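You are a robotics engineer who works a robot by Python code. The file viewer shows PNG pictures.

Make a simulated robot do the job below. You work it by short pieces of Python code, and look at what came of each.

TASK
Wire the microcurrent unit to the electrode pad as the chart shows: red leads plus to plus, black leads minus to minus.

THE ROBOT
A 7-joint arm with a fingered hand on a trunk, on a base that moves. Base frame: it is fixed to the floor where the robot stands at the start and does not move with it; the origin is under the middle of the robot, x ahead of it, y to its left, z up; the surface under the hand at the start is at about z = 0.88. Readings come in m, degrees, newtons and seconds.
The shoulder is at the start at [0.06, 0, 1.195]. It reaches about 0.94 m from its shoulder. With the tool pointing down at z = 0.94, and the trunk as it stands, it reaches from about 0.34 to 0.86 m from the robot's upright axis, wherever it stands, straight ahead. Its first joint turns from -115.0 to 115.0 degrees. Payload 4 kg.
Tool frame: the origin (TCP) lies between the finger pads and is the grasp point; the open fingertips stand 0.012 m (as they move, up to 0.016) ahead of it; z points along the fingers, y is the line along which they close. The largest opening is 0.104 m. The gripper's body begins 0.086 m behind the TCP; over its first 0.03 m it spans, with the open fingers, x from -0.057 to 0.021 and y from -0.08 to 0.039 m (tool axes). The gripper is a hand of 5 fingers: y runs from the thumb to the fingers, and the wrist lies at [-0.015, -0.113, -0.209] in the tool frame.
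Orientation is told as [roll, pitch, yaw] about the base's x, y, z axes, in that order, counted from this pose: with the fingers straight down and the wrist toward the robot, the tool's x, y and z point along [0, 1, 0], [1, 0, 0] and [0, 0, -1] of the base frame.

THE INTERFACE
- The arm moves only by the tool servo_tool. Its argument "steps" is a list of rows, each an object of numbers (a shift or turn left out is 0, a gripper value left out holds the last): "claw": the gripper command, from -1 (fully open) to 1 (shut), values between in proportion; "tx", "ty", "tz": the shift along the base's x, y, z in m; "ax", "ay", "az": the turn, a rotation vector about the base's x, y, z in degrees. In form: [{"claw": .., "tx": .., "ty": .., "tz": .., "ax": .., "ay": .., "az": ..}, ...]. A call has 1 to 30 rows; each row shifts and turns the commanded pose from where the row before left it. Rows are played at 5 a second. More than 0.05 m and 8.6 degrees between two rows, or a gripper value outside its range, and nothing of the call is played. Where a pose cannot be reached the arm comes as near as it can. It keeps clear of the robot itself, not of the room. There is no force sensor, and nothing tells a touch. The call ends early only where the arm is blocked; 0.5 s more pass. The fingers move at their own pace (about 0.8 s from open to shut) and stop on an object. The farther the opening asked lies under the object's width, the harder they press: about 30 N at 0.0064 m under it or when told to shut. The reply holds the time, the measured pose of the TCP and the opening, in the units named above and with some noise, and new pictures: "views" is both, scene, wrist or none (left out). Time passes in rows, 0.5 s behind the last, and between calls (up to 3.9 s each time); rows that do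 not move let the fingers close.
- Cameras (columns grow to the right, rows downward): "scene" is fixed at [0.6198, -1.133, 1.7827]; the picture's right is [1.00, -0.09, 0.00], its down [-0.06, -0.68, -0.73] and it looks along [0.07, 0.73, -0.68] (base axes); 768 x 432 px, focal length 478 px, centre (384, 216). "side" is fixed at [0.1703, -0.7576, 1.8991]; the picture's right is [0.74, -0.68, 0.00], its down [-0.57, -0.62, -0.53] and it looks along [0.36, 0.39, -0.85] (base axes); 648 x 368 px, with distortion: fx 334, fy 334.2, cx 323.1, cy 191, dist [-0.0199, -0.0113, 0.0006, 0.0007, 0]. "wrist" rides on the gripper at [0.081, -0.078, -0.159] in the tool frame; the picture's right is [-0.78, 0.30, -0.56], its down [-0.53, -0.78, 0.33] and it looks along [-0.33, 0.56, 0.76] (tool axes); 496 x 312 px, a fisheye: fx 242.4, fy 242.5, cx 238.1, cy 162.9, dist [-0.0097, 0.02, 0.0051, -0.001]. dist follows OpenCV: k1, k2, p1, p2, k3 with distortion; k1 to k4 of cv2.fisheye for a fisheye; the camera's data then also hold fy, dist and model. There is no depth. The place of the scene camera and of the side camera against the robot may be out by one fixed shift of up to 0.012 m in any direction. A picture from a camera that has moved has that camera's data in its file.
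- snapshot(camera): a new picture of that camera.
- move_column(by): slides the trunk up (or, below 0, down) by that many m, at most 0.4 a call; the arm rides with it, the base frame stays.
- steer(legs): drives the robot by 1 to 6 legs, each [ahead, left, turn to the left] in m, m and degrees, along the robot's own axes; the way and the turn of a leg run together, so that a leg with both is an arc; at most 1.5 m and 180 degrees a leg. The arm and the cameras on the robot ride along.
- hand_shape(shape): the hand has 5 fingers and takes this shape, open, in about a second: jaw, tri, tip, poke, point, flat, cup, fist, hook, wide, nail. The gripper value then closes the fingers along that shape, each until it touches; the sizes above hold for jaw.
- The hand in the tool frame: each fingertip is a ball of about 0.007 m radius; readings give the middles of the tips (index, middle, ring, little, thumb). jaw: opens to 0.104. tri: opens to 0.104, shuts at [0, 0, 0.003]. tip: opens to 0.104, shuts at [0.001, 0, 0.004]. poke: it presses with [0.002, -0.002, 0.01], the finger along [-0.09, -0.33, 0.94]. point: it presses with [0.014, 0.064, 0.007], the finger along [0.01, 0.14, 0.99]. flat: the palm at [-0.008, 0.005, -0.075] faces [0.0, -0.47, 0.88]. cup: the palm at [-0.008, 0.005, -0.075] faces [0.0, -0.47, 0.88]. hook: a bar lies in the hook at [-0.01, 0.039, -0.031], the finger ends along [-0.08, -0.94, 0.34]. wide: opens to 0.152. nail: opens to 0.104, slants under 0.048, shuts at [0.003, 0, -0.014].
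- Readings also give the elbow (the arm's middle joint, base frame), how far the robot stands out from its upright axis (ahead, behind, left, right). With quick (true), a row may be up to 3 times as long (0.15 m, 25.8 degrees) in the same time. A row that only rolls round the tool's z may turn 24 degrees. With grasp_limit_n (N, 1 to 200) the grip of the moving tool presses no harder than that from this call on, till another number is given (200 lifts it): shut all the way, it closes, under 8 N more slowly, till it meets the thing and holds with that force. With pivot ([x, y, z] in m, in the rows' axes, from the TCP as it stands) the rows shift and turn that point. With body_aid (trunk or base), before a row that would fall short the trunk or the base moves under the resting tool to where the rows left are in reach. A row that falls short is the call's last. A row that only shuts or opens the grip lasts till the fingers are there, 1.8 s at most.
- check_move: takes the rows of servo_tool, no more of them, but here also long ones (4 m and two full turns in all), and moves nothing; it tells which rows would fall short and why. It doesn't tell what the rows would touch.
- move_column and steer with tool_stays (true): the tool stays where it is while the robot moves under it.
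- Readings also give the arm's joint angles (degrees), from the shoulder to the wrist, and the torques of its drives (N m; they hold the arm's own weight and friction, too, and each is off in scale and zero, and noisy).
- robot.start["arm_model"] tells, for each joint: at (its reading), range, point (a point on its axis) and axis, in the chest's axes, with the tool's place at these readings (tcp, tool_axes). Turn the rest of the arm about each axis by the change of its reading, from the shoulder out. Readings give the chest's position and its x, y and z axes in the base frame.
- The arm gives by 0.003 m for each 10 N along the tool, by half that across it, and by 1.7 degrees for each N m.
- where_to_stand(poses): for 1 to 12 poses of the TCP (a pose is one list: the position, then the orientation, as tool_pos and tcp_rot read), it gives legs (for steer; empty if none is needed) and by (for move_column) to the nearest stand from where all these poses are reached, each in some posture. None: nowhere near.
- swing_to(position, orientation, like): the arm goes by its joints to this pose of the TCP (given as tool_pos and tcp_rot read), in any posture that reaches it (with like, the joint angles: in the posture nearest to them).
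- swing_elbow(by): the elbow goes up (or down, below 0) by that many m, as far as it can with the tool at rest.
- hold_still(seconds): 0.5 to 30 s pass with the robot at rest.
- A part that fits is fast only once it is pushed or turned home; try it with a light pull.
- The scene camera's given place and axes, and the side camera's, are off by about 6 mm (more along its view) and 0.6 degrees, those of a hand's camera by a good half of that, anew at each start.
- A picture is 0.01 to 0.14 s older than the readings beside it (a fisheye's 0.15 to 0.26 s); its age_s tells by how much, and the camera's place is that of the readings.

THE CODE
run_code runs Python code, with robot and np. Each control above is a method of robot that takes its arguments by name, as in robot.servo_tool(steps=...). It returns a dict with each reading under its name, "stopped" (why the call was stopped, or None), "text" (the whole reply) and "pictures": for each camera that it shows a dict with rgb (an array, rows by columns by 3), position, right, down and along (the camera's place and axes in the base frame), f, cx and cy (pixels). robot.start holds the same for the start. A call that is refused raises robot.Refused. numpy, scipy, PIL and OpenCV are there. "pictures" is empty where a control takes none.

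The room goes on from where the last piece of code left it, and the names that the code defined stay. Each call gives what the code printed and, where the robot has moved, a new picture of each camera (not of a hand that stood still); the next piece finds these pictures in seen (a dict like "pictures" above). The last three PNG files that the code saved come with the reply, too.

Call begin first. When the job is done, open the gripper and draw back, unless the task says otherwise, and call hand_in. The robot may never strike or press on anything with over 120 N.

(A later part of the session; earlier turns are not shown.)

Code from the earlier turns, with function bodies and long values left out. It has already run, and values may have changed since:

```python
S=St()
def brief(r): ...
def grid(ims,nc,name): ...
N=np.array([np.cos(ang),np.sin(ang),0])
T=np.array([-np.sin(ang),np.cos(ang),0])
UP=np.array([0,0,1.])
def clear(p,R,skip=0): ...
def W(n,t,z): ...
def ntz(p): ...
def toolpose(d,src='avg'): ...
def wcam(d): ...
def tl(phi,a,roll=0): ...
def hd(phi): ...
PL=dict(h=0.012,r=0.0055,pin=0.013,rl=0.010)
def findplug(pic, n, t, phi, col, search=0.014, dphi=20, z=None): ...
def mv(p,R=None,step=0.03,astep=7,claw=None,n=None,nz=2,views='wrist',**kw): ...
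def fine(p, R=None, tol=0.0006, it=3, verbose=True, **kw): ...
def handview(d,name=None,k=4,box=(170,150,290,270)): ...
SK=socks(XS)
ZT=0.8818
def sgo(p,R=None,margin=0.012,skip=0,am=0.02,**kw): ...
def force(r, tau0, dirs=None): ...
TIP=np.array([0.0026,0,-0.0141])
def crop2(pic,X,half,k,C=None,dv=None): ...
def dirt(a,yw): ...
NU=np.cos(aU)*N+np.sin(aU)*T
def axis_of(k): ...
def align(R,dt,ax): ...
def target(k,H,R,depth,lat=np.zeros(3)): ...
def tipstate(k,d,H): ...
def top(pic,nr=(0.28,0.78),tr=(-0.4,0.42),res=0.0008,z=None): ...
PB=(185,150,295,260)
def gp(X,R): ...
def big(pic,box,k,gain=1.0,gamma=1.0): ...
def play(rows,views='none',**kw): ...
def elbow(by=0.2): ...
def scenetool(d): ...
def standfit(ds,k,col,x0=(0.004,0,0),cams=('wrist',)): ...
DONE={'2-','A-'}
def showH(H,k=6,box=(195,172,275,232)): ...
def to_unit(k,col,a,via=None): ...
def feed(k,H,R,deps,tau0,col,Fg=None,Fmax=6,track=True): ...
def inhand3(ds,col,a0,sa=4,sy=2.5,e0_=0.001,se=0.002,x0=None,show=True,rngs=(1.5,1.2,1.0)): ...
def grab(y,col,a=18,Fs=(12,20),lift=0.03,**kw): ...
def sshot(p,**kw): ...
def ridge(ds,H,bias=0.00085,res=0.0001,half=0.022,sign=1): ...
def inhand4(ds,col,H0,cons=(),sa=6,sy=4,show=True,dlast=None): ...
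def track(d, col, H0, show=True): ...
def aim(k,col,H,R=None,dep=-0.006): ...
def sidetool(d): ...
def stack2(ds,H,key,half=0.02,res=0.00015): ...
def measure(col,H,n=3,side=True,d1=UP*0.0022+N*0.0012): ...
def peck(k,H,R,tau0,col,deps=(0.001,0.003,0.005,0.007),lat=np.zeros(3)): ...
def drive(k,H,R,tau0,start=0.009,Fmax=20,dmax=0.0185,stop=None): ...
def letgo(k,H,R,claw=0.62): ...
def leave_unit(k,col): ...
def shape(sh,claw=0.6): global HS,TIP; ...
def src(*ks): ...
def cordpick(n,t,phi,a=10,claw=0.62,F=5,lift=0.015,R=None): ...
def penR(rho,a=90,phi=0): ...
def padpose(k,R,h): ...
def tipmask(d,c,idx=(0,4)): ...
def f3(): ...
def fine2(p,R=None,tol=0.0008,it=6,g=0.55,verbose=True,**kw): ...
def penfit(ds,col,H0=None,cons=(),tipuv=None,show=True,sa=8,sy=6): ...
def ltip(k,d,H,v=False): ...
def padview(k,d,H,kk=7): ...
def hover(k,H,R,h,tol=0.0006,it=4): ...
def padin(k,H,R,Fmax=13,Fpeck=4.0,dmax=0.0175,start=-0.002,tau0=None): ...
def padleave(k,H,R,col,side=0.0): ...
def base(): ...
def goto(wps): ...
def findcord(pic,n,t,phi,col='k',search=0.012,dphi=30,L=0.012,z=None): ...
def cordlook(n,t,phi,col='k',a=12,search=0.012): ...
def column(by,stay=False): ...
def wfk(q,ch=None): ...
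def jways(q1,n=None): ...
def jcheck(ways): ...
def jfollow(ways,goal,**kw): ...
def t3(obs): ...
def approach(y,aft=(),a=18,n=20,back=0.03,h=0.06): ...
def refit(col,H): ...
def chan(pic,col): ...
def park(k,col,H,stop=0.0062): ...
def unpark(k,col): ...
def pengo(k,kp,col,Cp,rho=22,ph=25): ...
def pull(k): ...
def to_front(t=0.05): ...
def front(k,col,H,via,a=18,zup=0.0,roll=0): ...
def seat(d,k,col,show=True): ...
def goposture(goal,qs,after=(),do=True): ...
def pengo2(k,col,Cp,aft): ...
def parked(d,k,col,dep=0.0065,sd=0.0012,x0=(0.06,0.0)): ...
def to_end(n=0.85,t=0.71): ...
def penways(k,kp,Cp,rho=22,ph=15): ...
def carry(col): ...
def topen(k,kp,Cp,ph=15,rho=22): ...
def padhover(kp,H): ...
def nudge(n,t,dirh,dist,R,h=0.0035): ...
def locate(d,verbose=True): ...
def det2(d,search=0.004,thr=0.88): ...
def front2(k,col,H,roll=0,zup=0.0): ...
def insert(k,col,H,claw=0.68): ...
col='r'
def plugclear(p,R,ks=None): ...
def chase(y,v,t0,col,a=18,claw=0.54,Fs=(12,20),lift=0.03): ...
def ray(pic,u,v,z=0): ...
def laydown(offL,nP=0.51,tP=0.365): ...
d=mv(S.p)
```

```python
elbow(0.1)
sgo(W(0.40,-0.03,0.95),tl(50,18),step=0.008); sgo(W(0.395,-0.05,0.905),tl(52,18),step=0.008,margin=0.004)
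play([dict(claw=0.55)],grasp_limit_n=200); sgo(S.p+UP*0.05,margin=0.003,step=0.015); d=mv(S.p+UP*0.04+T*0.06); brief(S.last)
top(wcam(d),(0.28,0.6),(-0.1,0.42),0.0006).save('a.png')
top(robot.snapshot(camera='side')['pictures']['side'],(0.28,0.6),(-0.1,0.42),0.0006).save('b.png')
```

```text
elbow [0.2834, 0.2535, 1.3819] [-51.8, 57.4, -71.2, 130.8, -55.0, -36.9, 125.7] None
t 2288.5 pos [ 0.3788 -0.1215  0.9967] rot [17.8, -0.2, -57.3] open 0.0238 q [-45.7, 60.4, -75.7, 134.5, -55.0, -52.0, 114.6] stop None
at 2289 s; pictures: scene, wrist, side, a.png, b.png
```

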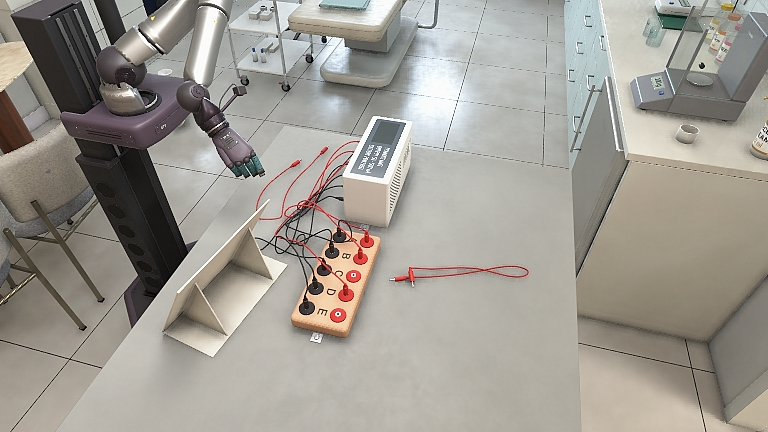

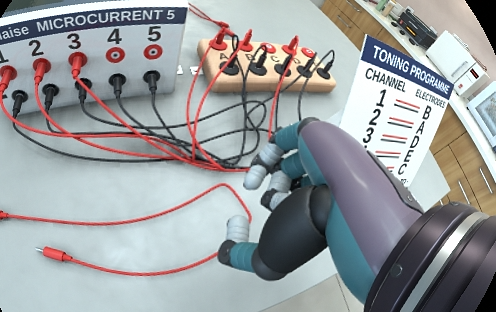

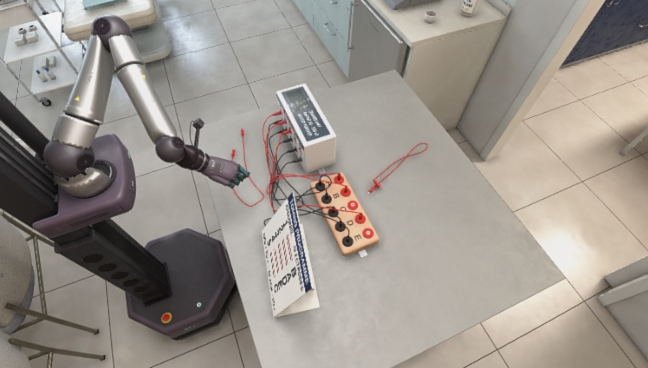

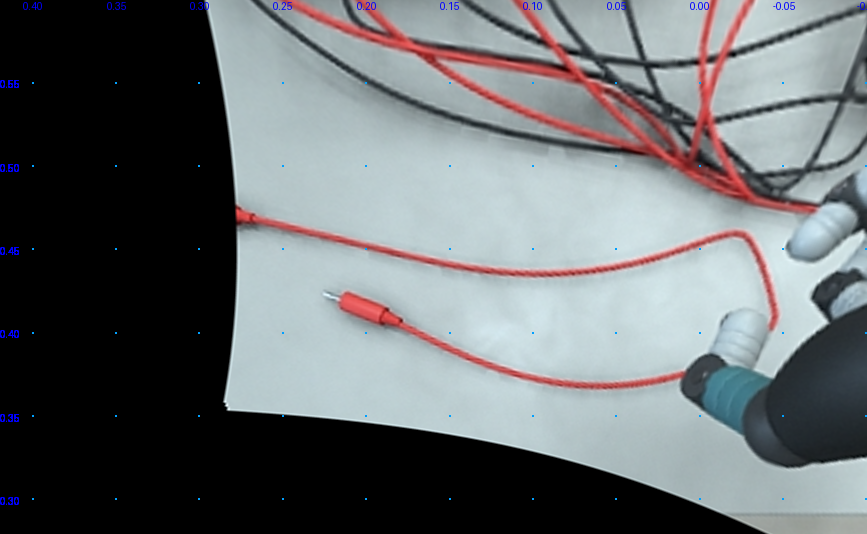

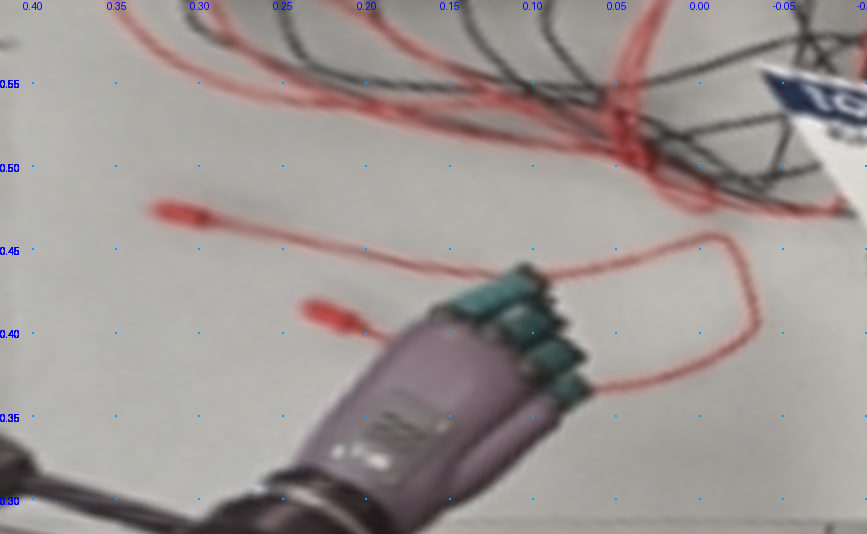

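```python
sgo(W(0.41,0.18,1.03),tl(55,18)); goto([(-0.005,0.097,0)]); elbow(0.1)
y=np.array([0.473,0.298,78.]); k='4+'; aft=[gp(SK[k]-N*0.10+UP*0.05,tl(8,18)),gp(SK[k]-N*0.015,tl(0,18))]
approach(y,aft,back=0.04,h=0.07)
for i in range(2):
    d=mv(S.p,nz=2); y,sc,nn,e=findplug(wcam(d),*y,'r',search=0.025,dphi=20); print(S.last['time'],y,sc)
```

```text
steer None [-0.006  0.098  0.4  ]
elbow [0.1958, 0.1673, 1.5107] [-58.2, 24.5, -47.0, 131.8, 32.0, -5.5, 27.8] None
{'table': 0.003, 'unit': 0.107, 'pad': 0.312, 'chart': 0.374, 'chartback': 0.414}
  47 [-20.  51. -10.  89. 132. -45. -33.] margin 24 clear 0.094 err 0.0001 elbow 0.22 L 1.5
  45 [-22.  52. -13.  89. 134. -44. -34.] margin 22 clear 0.094 err 0.0001 elbow 0.22 L 1.3
  41 [-26.  52. -19.  89. 140. -42. -38.] margin 23 clear 0.094 err 0.0001 elbow 0.21 L 1.7
t 2303.9 pos [0.5249 0.0916 0.9432] rot [18.0, -0.1, -31.0] open 0.0238 q [-20.5, 36.3, 0.4, 128.2, 16.1, -25.6, 21.6] stop None
2304.6 [ 0.4722  0.291  78.977 ] 0.97
2305.5 [ 0.4721  0.291  79.2812] 0.98
at 2306 s; pictures: scene, wrist, side
```

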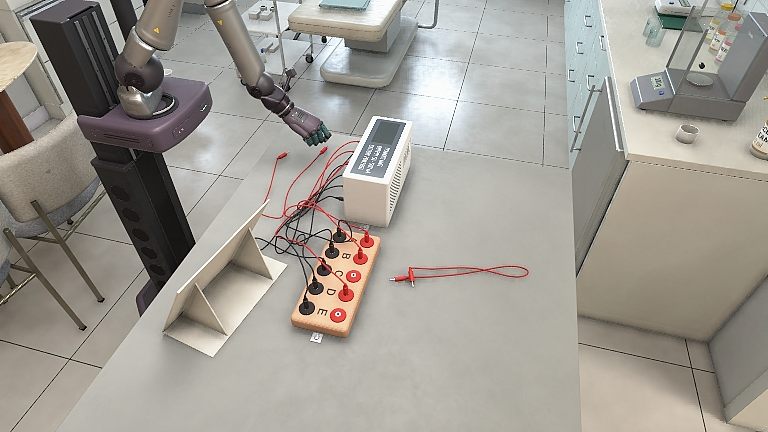

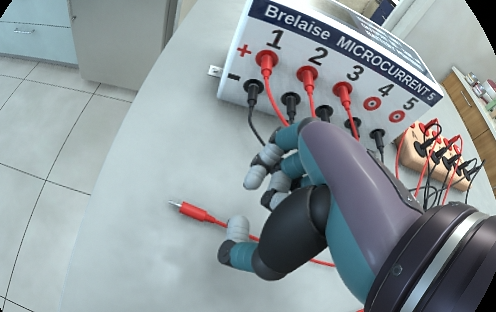

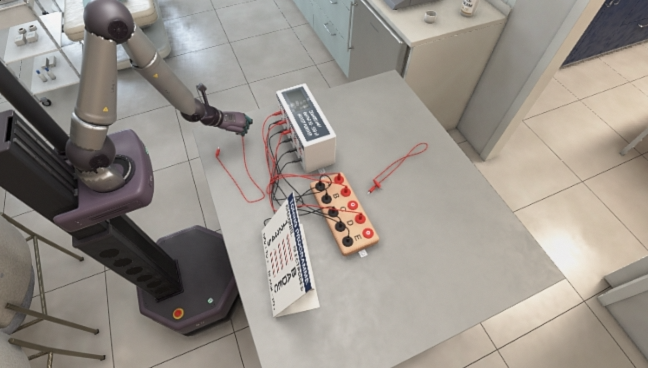

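```python
yo,sc,nn,e=findplug(seen['side'],0.35,0.255,72,'r',search=0.035,dphi=25); print(yo,sc)
r_=robot.snapshot(camera='side'); yo2,sc,nn,e=findplug(r_['pictures']['side'],*yo,'r',search=0.03,dphi=15); print(r_.get('time'),yo2,sc)
top(r_['pictures']['side'],(0.25,0.6),(-0.1,0.42),0.0006).save('b.png')
```

```text
[ 0.3554  0.2481 64.1829] 0.9
None [ 0.3537  0.2483 64.5378] 0.89
at 2307 s; pictures: b.png
```

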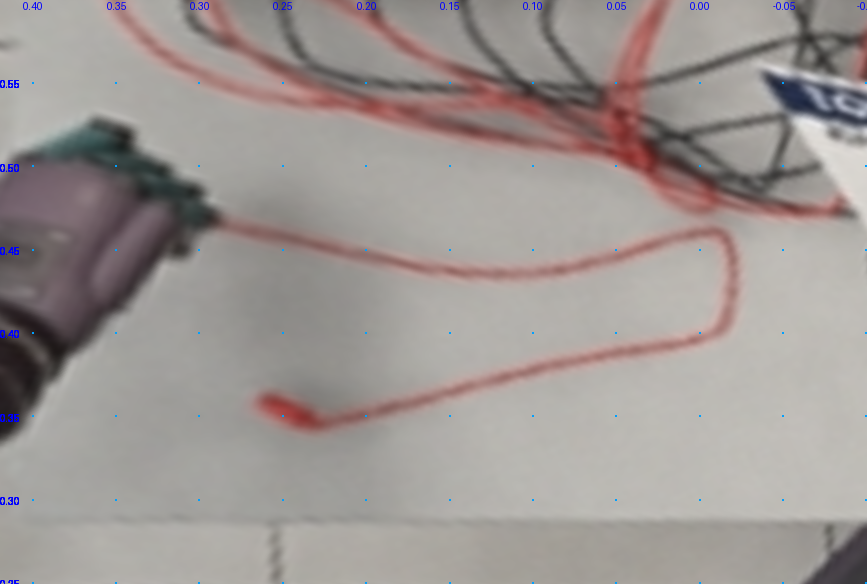

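```python
for i in range(3):
    r=robot.hold_still(seconds=2.5); r_=robot.snapshot(camera='side'); yo2,sc,nn,e=findplug(r_['pictures']['side'],*yo2,'r',search=0.02,dphi=10); print(r['time'],yo2,sc)
```

```text
2310.0 [ 0.353   0.2488 65.5759] 0.9
2312.5 [ 0.3528  0.2483 65.6848] 0.9
2315.0 [ 0.3528  0.2485 65.8725] 0.9
at 2315 s; pictures: scene, wrist, side
```

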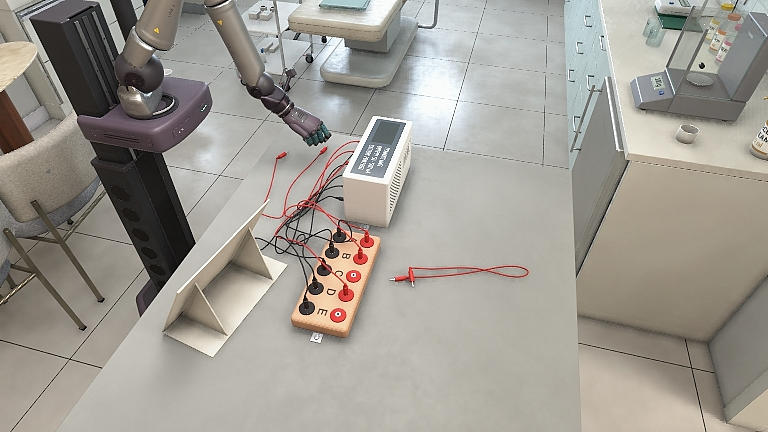

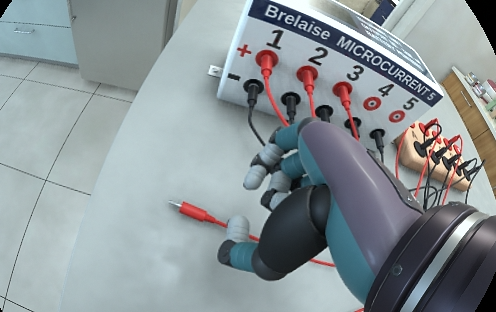

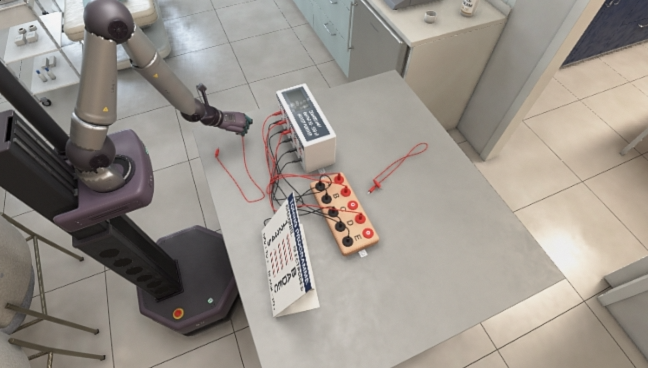

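```python
d,H=grab(y,col,search=0.015); brief(S.last); H=front2(k,col,H,roll=0)
Rr=align(S.R,H['d'],NU); print(plugclear(target(k,H,Rr,0.016),Rr))
```

```text
plug [ 0.4726  0.2911 79.1172] 0.97 36 0.16
down z/F 1.9/0.6 1.1/0.2 0.1/1.2 err [ 0.5 -0.9  0.1]
open 0.0080 idx [0.0037, 0.0099, -0.0135] thb [0.0034, -0.0127, -0.0157] z 0.4
open 0.0046 idx [0.0041, 0.0096, -0.0133] thb [0.002, -0.0112, -0.0151]
inhand s 1.5 y -1.1 e 1.8 a 18.2 yaw -2.5 n 27 rms 0.17 tip [29.3 -3.2 -3.7] open 0.0046
t 2327.0 pos [0.5435 0.1191 0.9064] rot [18.1, 0.0, -30.1] open 0.0046 q [-25.0, 44.6, 0.1, 122.9, 19.0, -28.6, 22.2] stop None
  43 [-20.  52. -11.  89. 132. -45. -33.] margin 22 clear 0.094 err 0.0001 elbow 0.22 L 2.3
  42 [-24.  52. -16.  89. 137. -43. -36.] margin 26 clear 0.094 err 0.0001 elbow 0.21 L 2.2
  41 [-14.  51.  -1.  89. 124. -49. -29.] margin 20 clear 0.094 err 0.0002 elbow 0.22 L 2.8
t 2334.8 pos [ 0.5389 -0.086   1.0036] rot [18.0, 0.1, -101.2] open 0.0047 q [-24.3, 34.5, -12.2, 110.7, 122.2, -38.7, -29.4] stop None
  track dC [0.4 0.2 0.1] da -0.4 dyaw 0.2 n 25 rms 0.58 dtip [ 0.5  0.4 -0.1]
  track dC [ 0.1 -0.2  0.1] da 0.1 dyaw -1.4 n 24 rms 0.67 dtip [ 0.  -0.8  0.2]
  ridge [(np.float64(0.9), 27), (np.float64(1.6), 68)]
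fused C [  4.6  -2.9 -13.4] e 1.0 a 20.1 yaw -3.5 sc 1.044 n 25 rms 0.39 tip [29.7 -4.6 -4.2] [-0.9 -0.2  0.5 -0.9  2.7  1.1 -1.3]
  ridge [(np.float64(-0.4), 26), (np.float64(0.5), 77)]
fused C [  4.6  -3.  -13.4] e 1.0 a 20.3 yaw -3.4 sc 1.045 n 25 rms 0.40 tip [29.7 -4.6 -4.1] [-1.  -0.3  0.  -0.8  2.7  1.1 -1.2]
open 5.3 idx [  4.6   8.4 -14.1] mid [ -8.4  -2.8 -58.4] thb [  3.1 -12.  -15.3]
t 2339.0 pos [ 0.5488 -0.0926  0.9579] rot [18.0, -0.1, -111.7] open 0.0053 q [-24.4, 44.3, -12.1, 103.5, 128.3, -42.5, -23.4] stop None
{'3+': 0.006, '4-': 0.034, '5-': 0.041}
at 2339 s; pictures: scene, wrist, side, a.png, b.png
```

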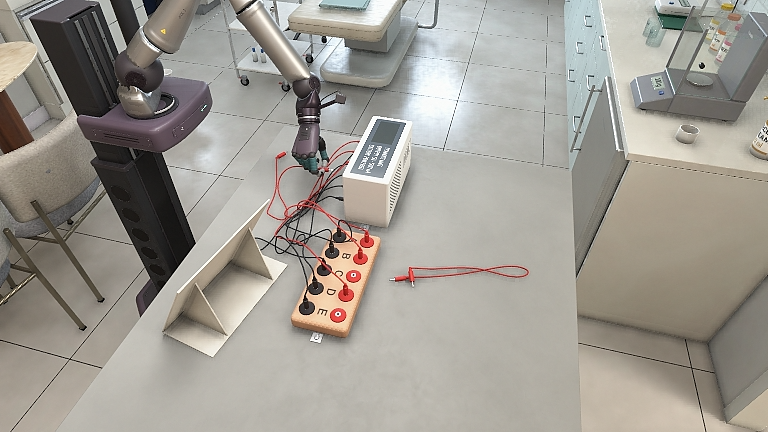

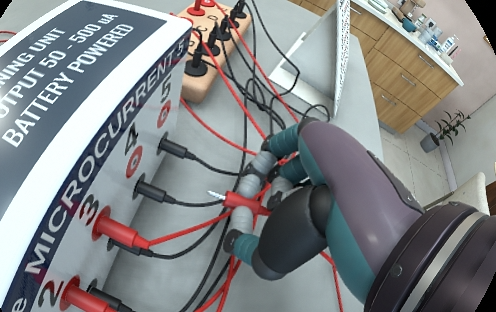

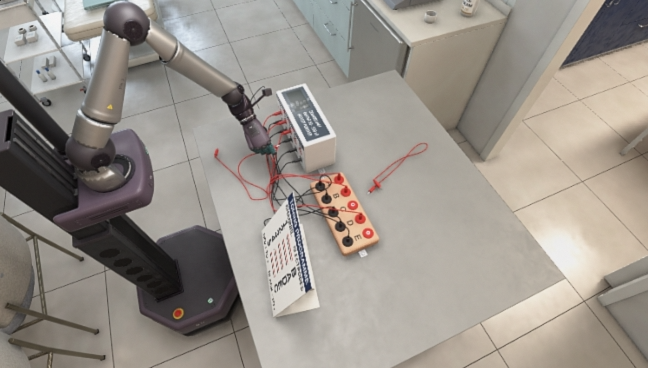

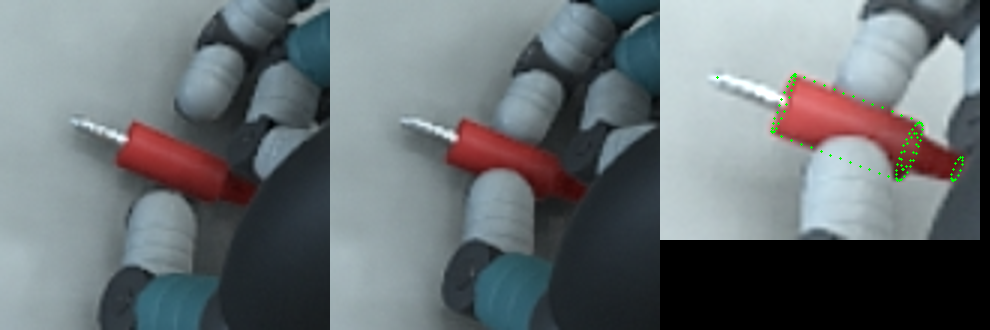

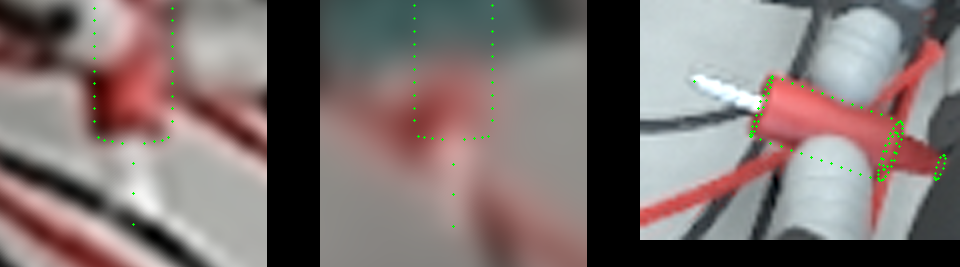

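```python
print(insert(k,col,H))
```

```text
clear {'table': 0.084, 'unit': 0.009, 'pad': 0.12, 'chart': 0.235, 'chartback': 0.268}
  track dC [0.2 0.1 0.1] da 0.2 dyaw 4.7 n 28 rms 0.64 dtip [0.2 2.3 0.2]
aim [-2.4  2.2 -1. ]
[ 0.4  2.7 -1.7]/4.9 open 5.1 idx [  5.2   7.4 -13.1] mid [ -8.4  -2.8 -58.4] thb [  3.3 -11.5 -15.8]
NOT IN
False
at 2344 s; pictures: scene, wrist, side, b.png
```

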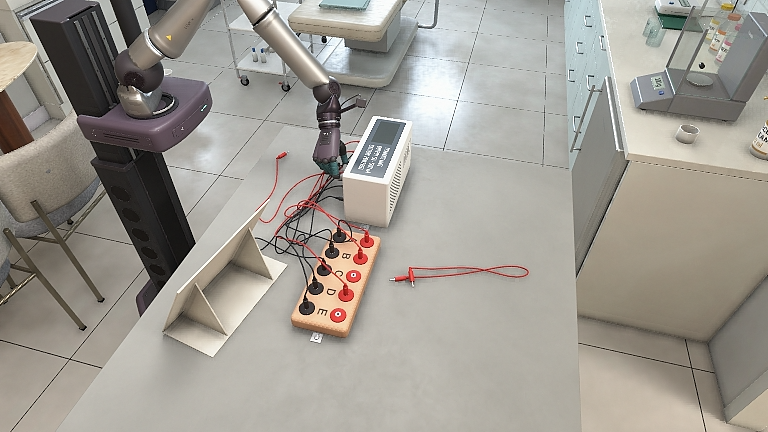

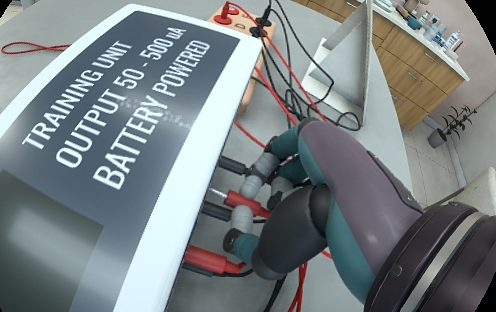

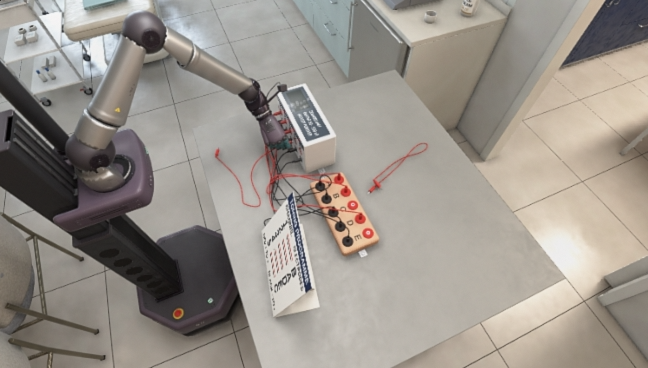

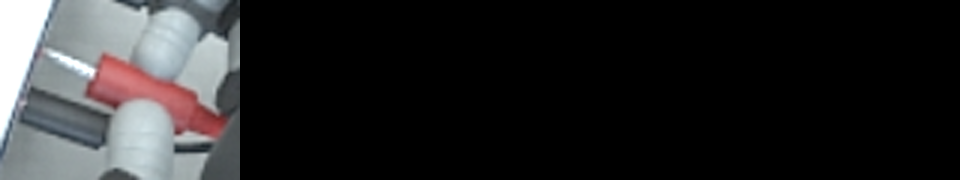

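```python
H,R,tau0=S.HR; d=mv(S.p-NU*0.02,step=0.008,nz=0,views='none'); S.off=np.zeros(3)
d=mv(target(k,H,R,-0.05,UP*0.008),step=0.015,nz=2)
H1=track(d,col,H); H1=inhand3([d],col,np.degrees(np.arctan2(H1['d'][2],H1['d'][0])),sa=6,sy=5); H=measure(col,H1); H=refit(col,H); grid(S.ims,3,'b.png'); print(f3())
```

```text
track dC [-0.4 -0.3 -0.1] da 0.0 dyaw 0.0 n 26 rms 0.66 dtip [-0.4 -0.3 -0. ]
inhand s 1.4 y 0.4 e 2.4 a 13.0 yaw -2.6 n 23 rms 0.36 tip [30.  -3.4 -5.7] open 0.0049
  track dC [-0.  0. -0.] da 0.2 dyaw -0.3 n 26 rms 0.43 dtip [-0.  -0.1  0.1]
  ridge [(np.float64(-0.8), 60), (np.float64(-1.6), 27)]
fused C [  3.5  -1.8 -11. ] e 3.3 a 14.4 yaw -2.9 sc 1.012 n 26 rms 0.41 tip [29.5 -3.1 -4.4] [ 0.5  0.9  0.3 -0.7  1.1 -0.6  1.2]
  ridge [(np.float64(0.3), 59), (np.float64(-0.4), 28)]
fused C [  4.1  -2.4 -12.1] e 2.1 a 18.3 yaw -1.0 sc 1.008 n 26 rms 0.42 tip [29.6 -2.9 -3.7] [-0.   0.3  0.8 -0.2  0.9 -0.3  0.5]
open 4.9 idx [  3.4   7.7 -13.4] mid [ -8.4  -2.8 -58.4] thb [  3.6 -12.4 -15.5]
at 2350 s; pictures: scene, wrist, side, b.png
```

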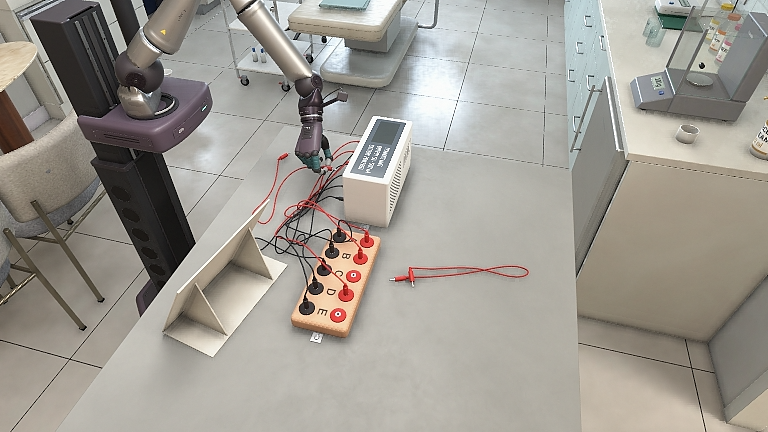

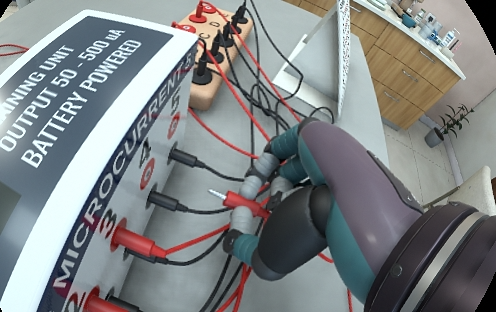

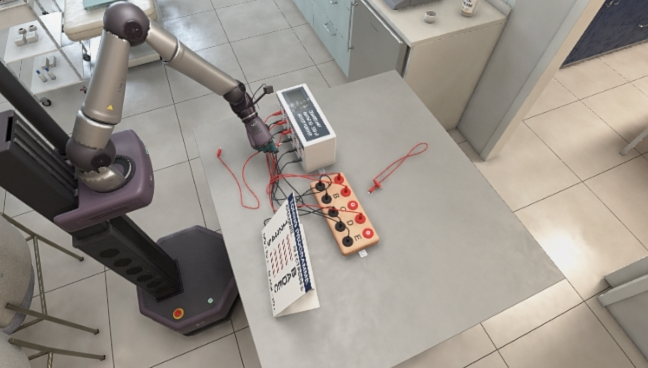

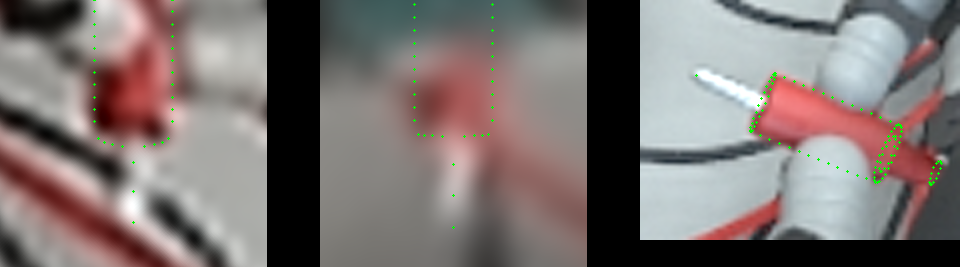

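```python
def aim(k,col,H,R=None,dep=-0.006):
    R=align(S.R if R is None else R,H['d'],axis_of(k)); c=clear(target(k,H,R,0.012),R,skip=2); print('  clear',c)
    if min(c.values())<0.0: raise RuntimeError('aim too near')
    d=mv(target(k,H,R,dep-0.012)+S.off,R,step=0.02,nz=0,views='none'); d=fine(target(k,H,R,dep),R,step=0.01,it=1,verbose=False)
    e=target(k,H,R,dep)-toolpose(d)[0]; H=track(d,col,H); S.off=S.off+0.8*e
    d=mv(target(k,H,R,dep+0.003)+S.off,nz=1); ts=tipstate(k,d,H); lg=[str(ts.round(1))]
    for i in range(3):
        if np.hypot(ts[1],ts[2])<1.1: break
        S.off=S.off-0.5*(ts[1]*T+ts[2]*UP)*1e-3; d=mv(target(k,H,R,dep+0.003)+S.off,nz=1); ts=tipstate(k,d,H); lg.append(str(ts.round(1)))
    print('aim',' '.join(lg)); return H,R,np.array(S.last['joint torques'])
print(insert(k,col,H))
```

```text
clear {'table': 0.085, 'unit': 0.009, 'pad': 0.121, 'chart': 0.237, 'chartback': 0.269}
  track dC [ 0.1 -0.1  0.1] da -0.2 dyaw 0.1 n 27 rms 0.35 dtip [ 0.1  0.  -0. ]
aim [-3.4 -0.7  0.4]
[ 0.8 -1.6  0.4]/-0.0 [ 2.1 -0.1  0.7]/0.3 [ 4.3 -0.3  1.4]/1.4 [4.8 0.6 0.5]/3.0 [6.6 0.4 0.1]/2.1 open 4.2 idx [  4.4   9.  -12.8] mid [ -8.4  -2.8 -58.4] thb [  3.7 -11.9 -14.9]
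drive 8.8/5.2 9.0/6.3 10.3/9.3 11.7/11.4 13.0/14.3 open 0.0047
seat 4+ [-4.8  0.1 -1.1] 35 0.5
True
at 2366 s; pictures: scene, wrist, side, b.png, a.png
```

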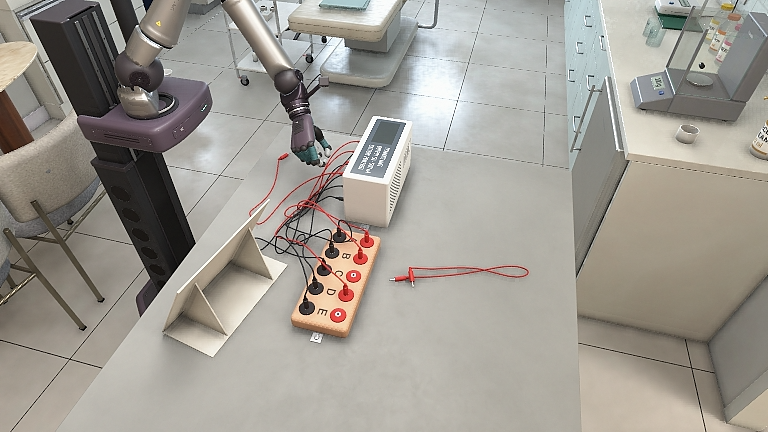

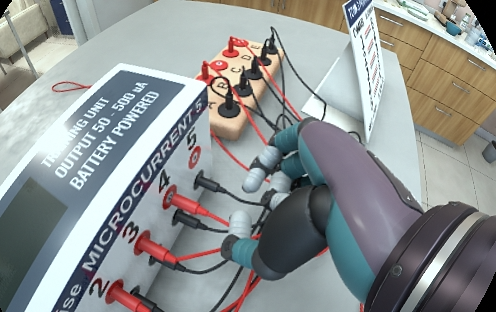

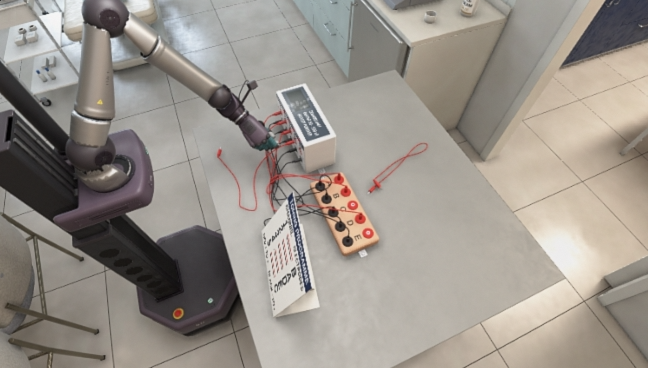

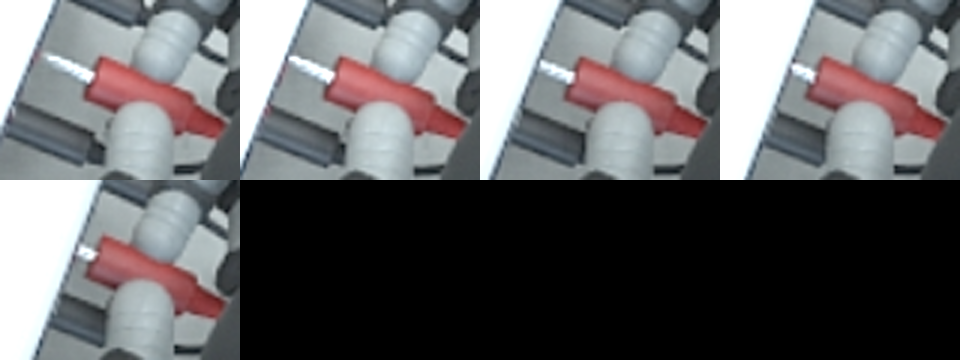

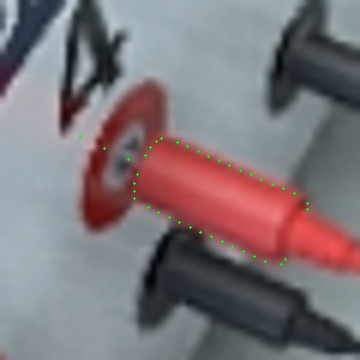

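```python
DONE.discard('4+')
def repush(k,col,gap,Fmax=17):
    R=tl(0,18); R=align(R,dirt(18,0),NU); Hc=np.array([0.0045,-0.0022,-0.0125])+dirt(18,0)*0.001; C=SK[k]-NU*(PL['h']+gap)-UP*0.0005; G=C-R@Hc; S.off=np.zeros(3)
    play([dict(claw=0.66)],grasp_limit_n=200); sgo(G+UP*0.035-N*0.02,R,margin=0.003); d=fine2(G+UP*0.018-N*0.002,R,it=2,step=0.01); d=fine2(G,R,it=4,step=0.006)
    ims=[handview(d,box=PB,k=3)]; play([dict(claw=1)],grasp_limit_n=5); d=mv(S.p,nz=0); print(f3()); ims.append(handview(d,box=PB,k=3))
    for F in (12,20): play([dict(claw=1.0)]*2,grasp_limit_n=F)
    d=mv(S.p,nz=0); print(f3()); ims.append(handview(d,box=PB,k=3)); grid(ims,3,'b.png')
    p,Rm=toolpose(d); Hn=dict(C=Rm.T@(C-p),d=R.T@NU); tau0=np.array(S.last['joint torques']); S.HR=(Hn,R,tau0)
    S.off=S.p-target(k,Hn,R,PL['pin']-gap); return d
d=repush(k,col,0.0045); H,R,tau0=S.HR; print(H,PL)
```

```text
err [-1.6  0.8 -0.9] [-0.6 -0.7 -0.2]
  err [-0.2  0.7  0.3]
open 6.9 idx [  4.5   8.7 -13.2] mid [ -7.6  -2.4 -55.7] thb [  2.4 -13.2 -14.8]
open 4.8 idx [  4.    8.  -13.9] mid [ -7.9  -1.8 -58.6] thb [  2.6 -12.2 -15.7]
{'C': array([ 0.0054, -0.0027, -0.0123]), 'd': array([ 0.9511, -0.    ,  0.309 ])} {'h': 0.0126, 'r': 0.0058, 'pin': 0.0142, 'rl': 0.01}
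at 2374 s; pictures: scene, wrist, side, b.png
```

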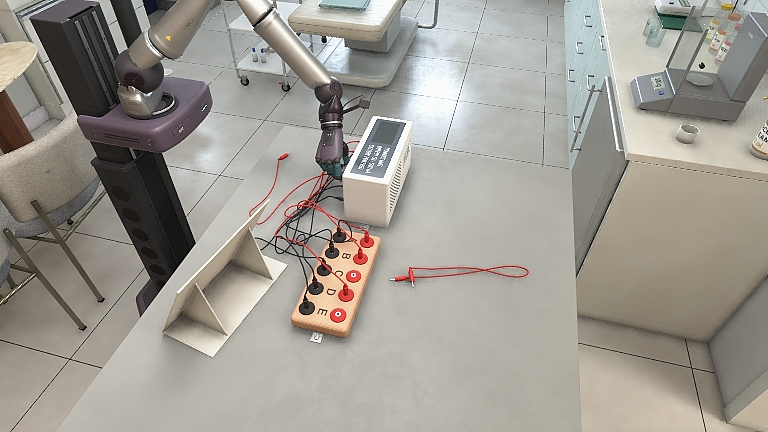

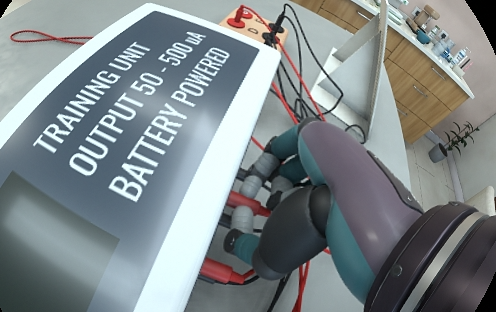

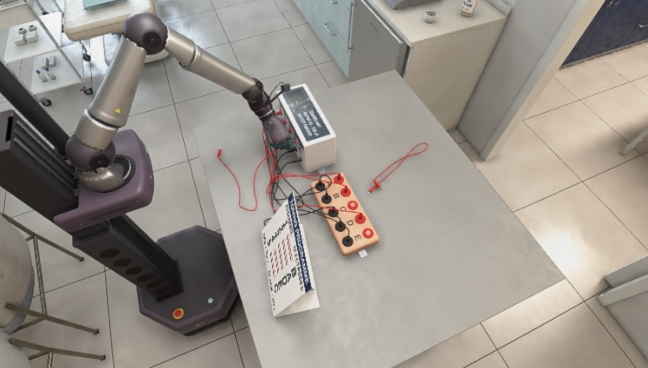

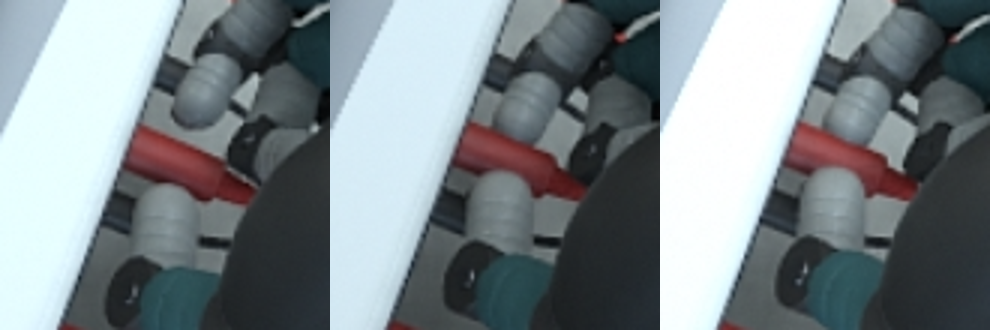

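```python
d=drive(k,H,R,tau0,start=PL['pin']-0.0045+0.002,Fmax=16,dmax=0.0175); print(ntz(force(S.last,tau0)))
if S.z>0.0135: letgo(k,H,R,0.68); g=leave_unit(k,col)
```

```text
drive 10.6/3.9 10.9/6.3 11.9/10.7 12.9/12.7 14.4/14.5 15.6/16.4 open 0.005
[-16.3683   1.8721   1.2005]
seat 4+ [-5.  -0.4 -1. ] 35 0.44
at 2385 s; pictures: scene, wrist, side, a.png
```

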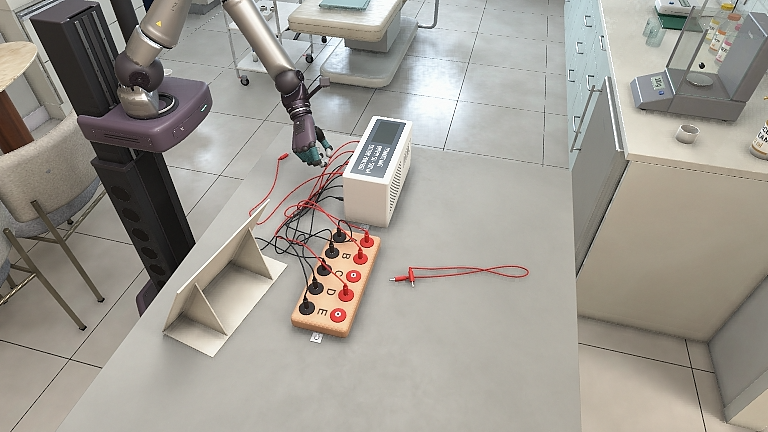

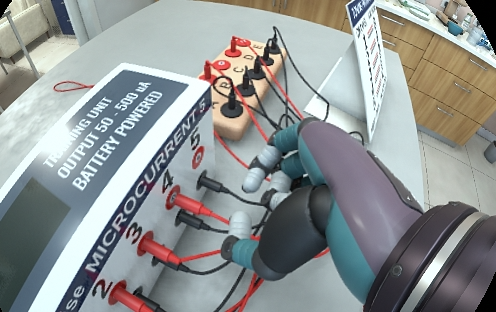

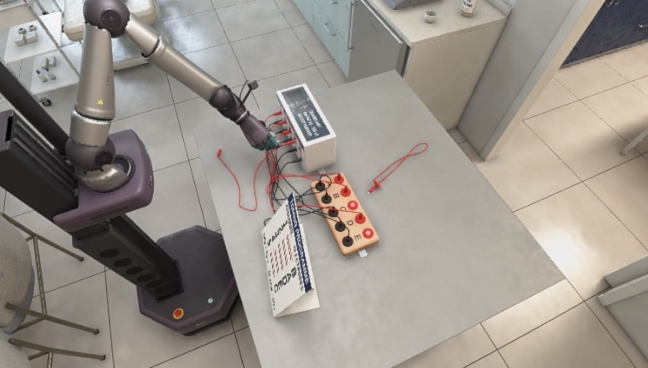

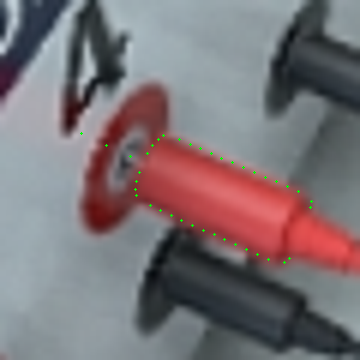

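```python
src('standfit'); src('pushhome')
d1=S.d
sgo(S.p-N*0.02+UP*0.0,tl(35,25),margin=0.003); d2=mv(S.p)
C_,dv_=standfit([d1,d2],k,col,x0=(PL['pin']-0.005,0,0)); print(ntz(C_-SK[k])*1e3,ntz(dv_))
grid([crop2(wcam(d1),SK[k]-NU*0.015,30,7,C_,dv_),crop2(wcam(d2),SK[k]-NU*0.015,30,7,C_,dv_),crop2(robot.snapshot(camera='scene')['pictures']['scene'],SK[k]-NU*0.015,20,10),crop2(robot.snapshot(camera='side')['pictures']['side'],SK[k]-NU*0.015,20,10)],2,'a.png')
```

```text
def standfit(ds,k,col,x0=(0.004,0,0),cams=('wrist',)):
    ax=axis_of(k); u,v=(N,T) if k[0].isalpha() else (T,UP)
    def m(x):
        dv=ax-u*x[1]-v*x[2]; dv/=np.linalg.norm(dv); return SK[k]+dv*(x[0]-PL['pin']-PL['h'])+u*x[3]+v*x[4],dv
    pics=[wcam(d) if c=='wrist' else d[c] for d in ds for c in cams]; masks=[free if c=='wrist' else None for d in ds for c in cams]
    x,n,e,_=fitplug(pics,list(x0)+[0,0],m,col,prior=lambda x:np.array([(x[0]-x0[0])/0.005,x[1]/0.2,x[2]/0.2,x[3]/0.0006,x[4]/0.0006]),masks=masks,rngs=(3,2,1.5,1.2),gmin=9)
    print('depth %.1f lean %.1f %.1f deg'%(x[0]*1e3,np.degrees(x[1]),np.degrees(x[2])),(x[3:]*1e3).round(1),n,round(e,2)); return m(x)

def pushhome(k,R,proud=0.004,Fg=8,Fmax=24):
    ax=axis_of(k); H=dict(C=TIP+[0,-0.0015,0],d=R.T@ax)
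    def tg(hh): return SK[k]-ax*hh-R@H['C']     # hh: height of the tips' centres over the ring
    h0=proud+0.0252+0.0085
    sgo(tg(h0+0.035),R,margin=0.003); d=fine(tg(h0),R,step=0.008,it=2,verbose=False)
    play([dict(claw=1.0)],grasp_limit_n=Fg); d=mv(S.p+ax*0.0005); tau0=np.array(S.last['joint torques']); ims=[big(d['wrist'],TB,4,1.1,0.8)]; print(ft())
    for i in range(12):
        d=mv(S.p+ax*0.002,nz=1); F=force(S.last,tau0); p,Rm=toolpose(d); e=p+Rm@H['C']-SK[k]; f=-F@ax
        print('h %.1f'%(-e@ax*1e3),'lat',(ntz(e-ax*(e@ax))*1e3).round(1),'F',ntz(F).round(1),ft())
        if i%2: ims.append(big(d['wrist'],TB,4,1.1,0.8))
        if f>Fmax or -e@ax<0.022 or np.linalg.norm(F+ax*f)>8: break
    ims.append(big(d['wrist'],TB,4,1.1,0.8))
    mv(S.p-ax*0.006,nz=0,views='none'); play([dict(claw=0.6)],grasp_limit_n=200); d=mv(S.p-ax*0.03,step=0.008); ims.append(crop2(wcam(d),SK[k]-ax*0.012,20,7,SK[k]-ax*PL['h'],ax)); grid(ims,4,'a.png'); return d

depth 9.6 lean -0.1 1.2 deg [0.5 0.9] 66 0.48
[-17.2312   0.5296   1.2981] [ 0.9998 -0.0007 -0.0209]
at 2387 s; pictures: scene, wrist, side, a.png
```

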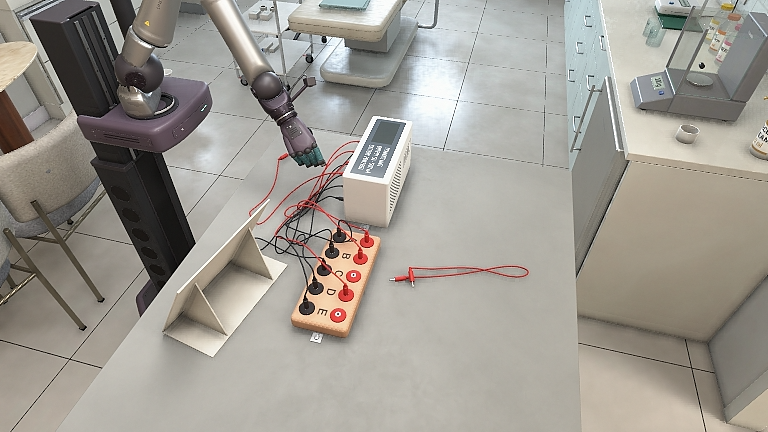

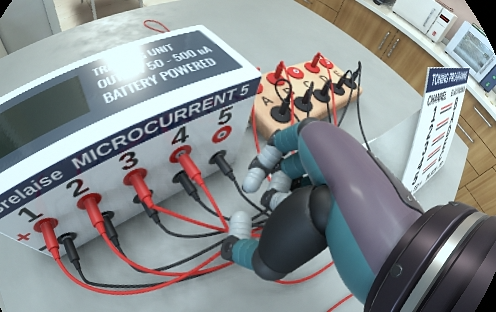

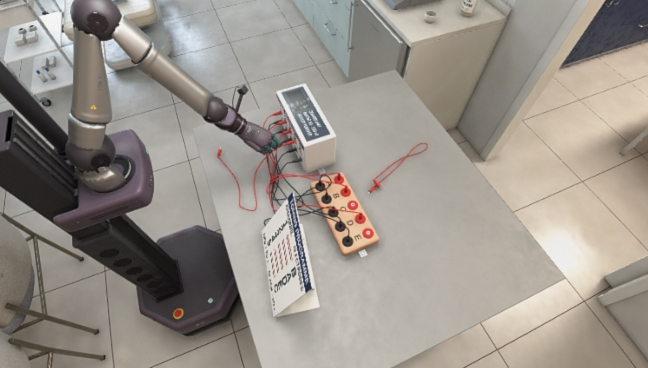

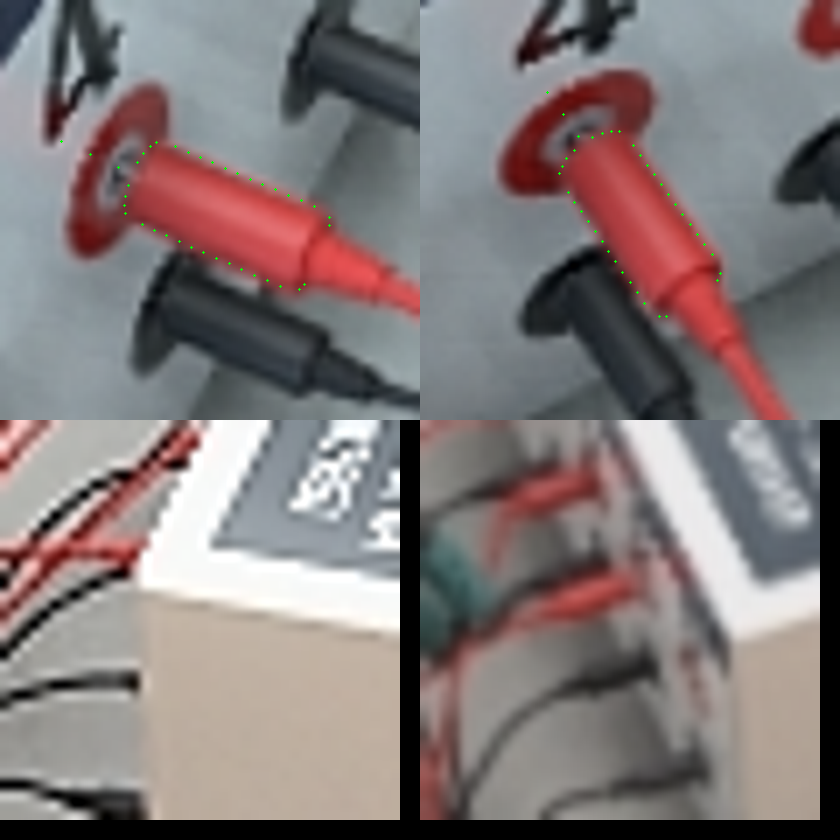

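```python
def bootpush(k,proud,Fg=12,Fmax=22):
    R=align(tl(0,18),dirt(18,0),NU); ax=NU; Hb=TIP+np.array([0,-0.0015,0])+dirt(108,0)*0.001; S.off=np.zeros(3)
    def tg(hh): return SK[k]-ax*hh-R@Hb
    h0=proud+0.0252+0.0075; G=tg(h0); print(clear(tg(0.026),R,skip=2),plugclear(tg(0.026),R))
    play([dict(claw=0.68)],grasp_limit_n=200); sgo(G+UP*0.035-N*0.01,R,margin=0.003); d=fine2(G+UP*0.018,R,it=2,step=0.01); d=fine2(G,R,it=4,step=0.006); ims=[handview(d,box=PB,k=3)]
    play([dict(claw=1.0)],grasp_limit_n=5); play([dict(claw=1.0)]*2,grasp_limit_n=Fg); d=mv(S.p+ax*0.0005); tau0=np.array(S.last['joint torques']); ims.append(handview(d,box=PB,k=3)); print(f3()); fp=0
    for i in range(12):
        d=mv(S.p+ax*0.002,nz=1); F=force(S.last,tau0); p,Rm=toolpose(d); e=p+Rm@Hb-SK[k]; f=-F@ax
        print('h %.1f'%(-e@ax*1e3),'lat',(ntz(e-ax*(e@ax))*1e3).round(1),'F',ntz(F).round(1),f3())
        if i%2: ims.append(handview(d,box=PB,k=3))
        if f>Fmax or -e@ax<0.024 or np.linalg.norm(F+ax*f)>8: break
    ims.append(handview(d,box=PB,k=3)); grid(ims,4,'b.png')
    mv(S.p-ax*0.007,nz=0,views='none'); play([dict(claw=0.68)],grasp_limit_n=200); return leave_unit(k,'r')
print(bootpush(k,0.0046))
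```

```text
{'table': 0.085, 'unit': 0.017, 'pad': 0.123, 'chart': 0.234, 'chartback': 0.268} {'3+': 0.005, '4-': 0.036, '5-': 0.042}
  err [ 0.4  2.  -2.1] [-0.6 -0.2 -0.5]
  err [-1.5  0.1  0.5] [-0.8  0.6  0.3] [-0.8  1.1 -0.1] [ 1.2 -0.7 -0.3]
open 0.0 idx [  4.8   5.6 -12.6] mid [ -7.4  -3.2 -58.9] thb [  2.   -9.5 -15.6]
h 37.7 lat [-0.  -0.3 -0.7] F [-4.2  0.8  0.5] open 0.0 idx [  4.8   5.3 -13.4] mid [ -7.4  -3.2 -58.9] thb [  2.   -9.5 -15.6]
h 37.2 lat [-0.  -0.9 -0.6] F [-6.9  0.2  0.2] open 0.0 idx [  4.8   5.3 -13.4] mid [ -7.4  -3.2 -58.9] thb [  1.2  -9.5 -15.8]
h 33.3 lat [-0.  -0.1 -0.6] F [-5.7  0.7  0.9] open 0.0 idx [  5.1   4.7 -13.6] mid [ -7.4  -3.2 -58.9] thb [  1.2  -9.5 -15.8]
h 33.9 lat [-0.  -1.9 -0.4] F [-8.4  0.6  0.2] open 0.0 idx [  5.1   4.7 -13.6] mid [ -7.4  -3.2 -58.9] thb [  1.2  -9.5 -15.8]
h 33.6 lat [-0.  -1.5 -0.1] F [-11.2   0.8   0.1] open 0.0 idx [  5.1   4.7 -13.6] mid [ -7.4  -3.2 -58.9] thb [  1.2  -9.5 -15.8]
h 34.0 lat [-0. -1. -1.] F [-15.    0.5  -0.2] open 0.0 idx [  5.1   4.7 -13.6] mid [ -7.4  -3.2 -58.9] thb [  1.2  -9.5 -15.8]
h 33.5 lat [-0.  -0.4 -0.5] F [-18.9  -0.1  -0.4] open 0.1 idx [  5.1   4.7 -13.6] mid [ -7.4  -3.2 -58.9] thb [  1.2  -9.5 -15.8]
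h 33.3 lat [ 0.   0.1 -0.6] F [-22.7  -0.5  -1.3] open 0.1 idx [  5.5   5.4 -13.1] mid [ -7.4  -3.2 -58.9] thb [  1.2  -9.5 -15.8]
seat 4+ [-0.1  0.4  0.1] 25 0.2
-0.00013992637382072954
at 2407 s; pictures: scene, wrist, side, b.png, a.png
```

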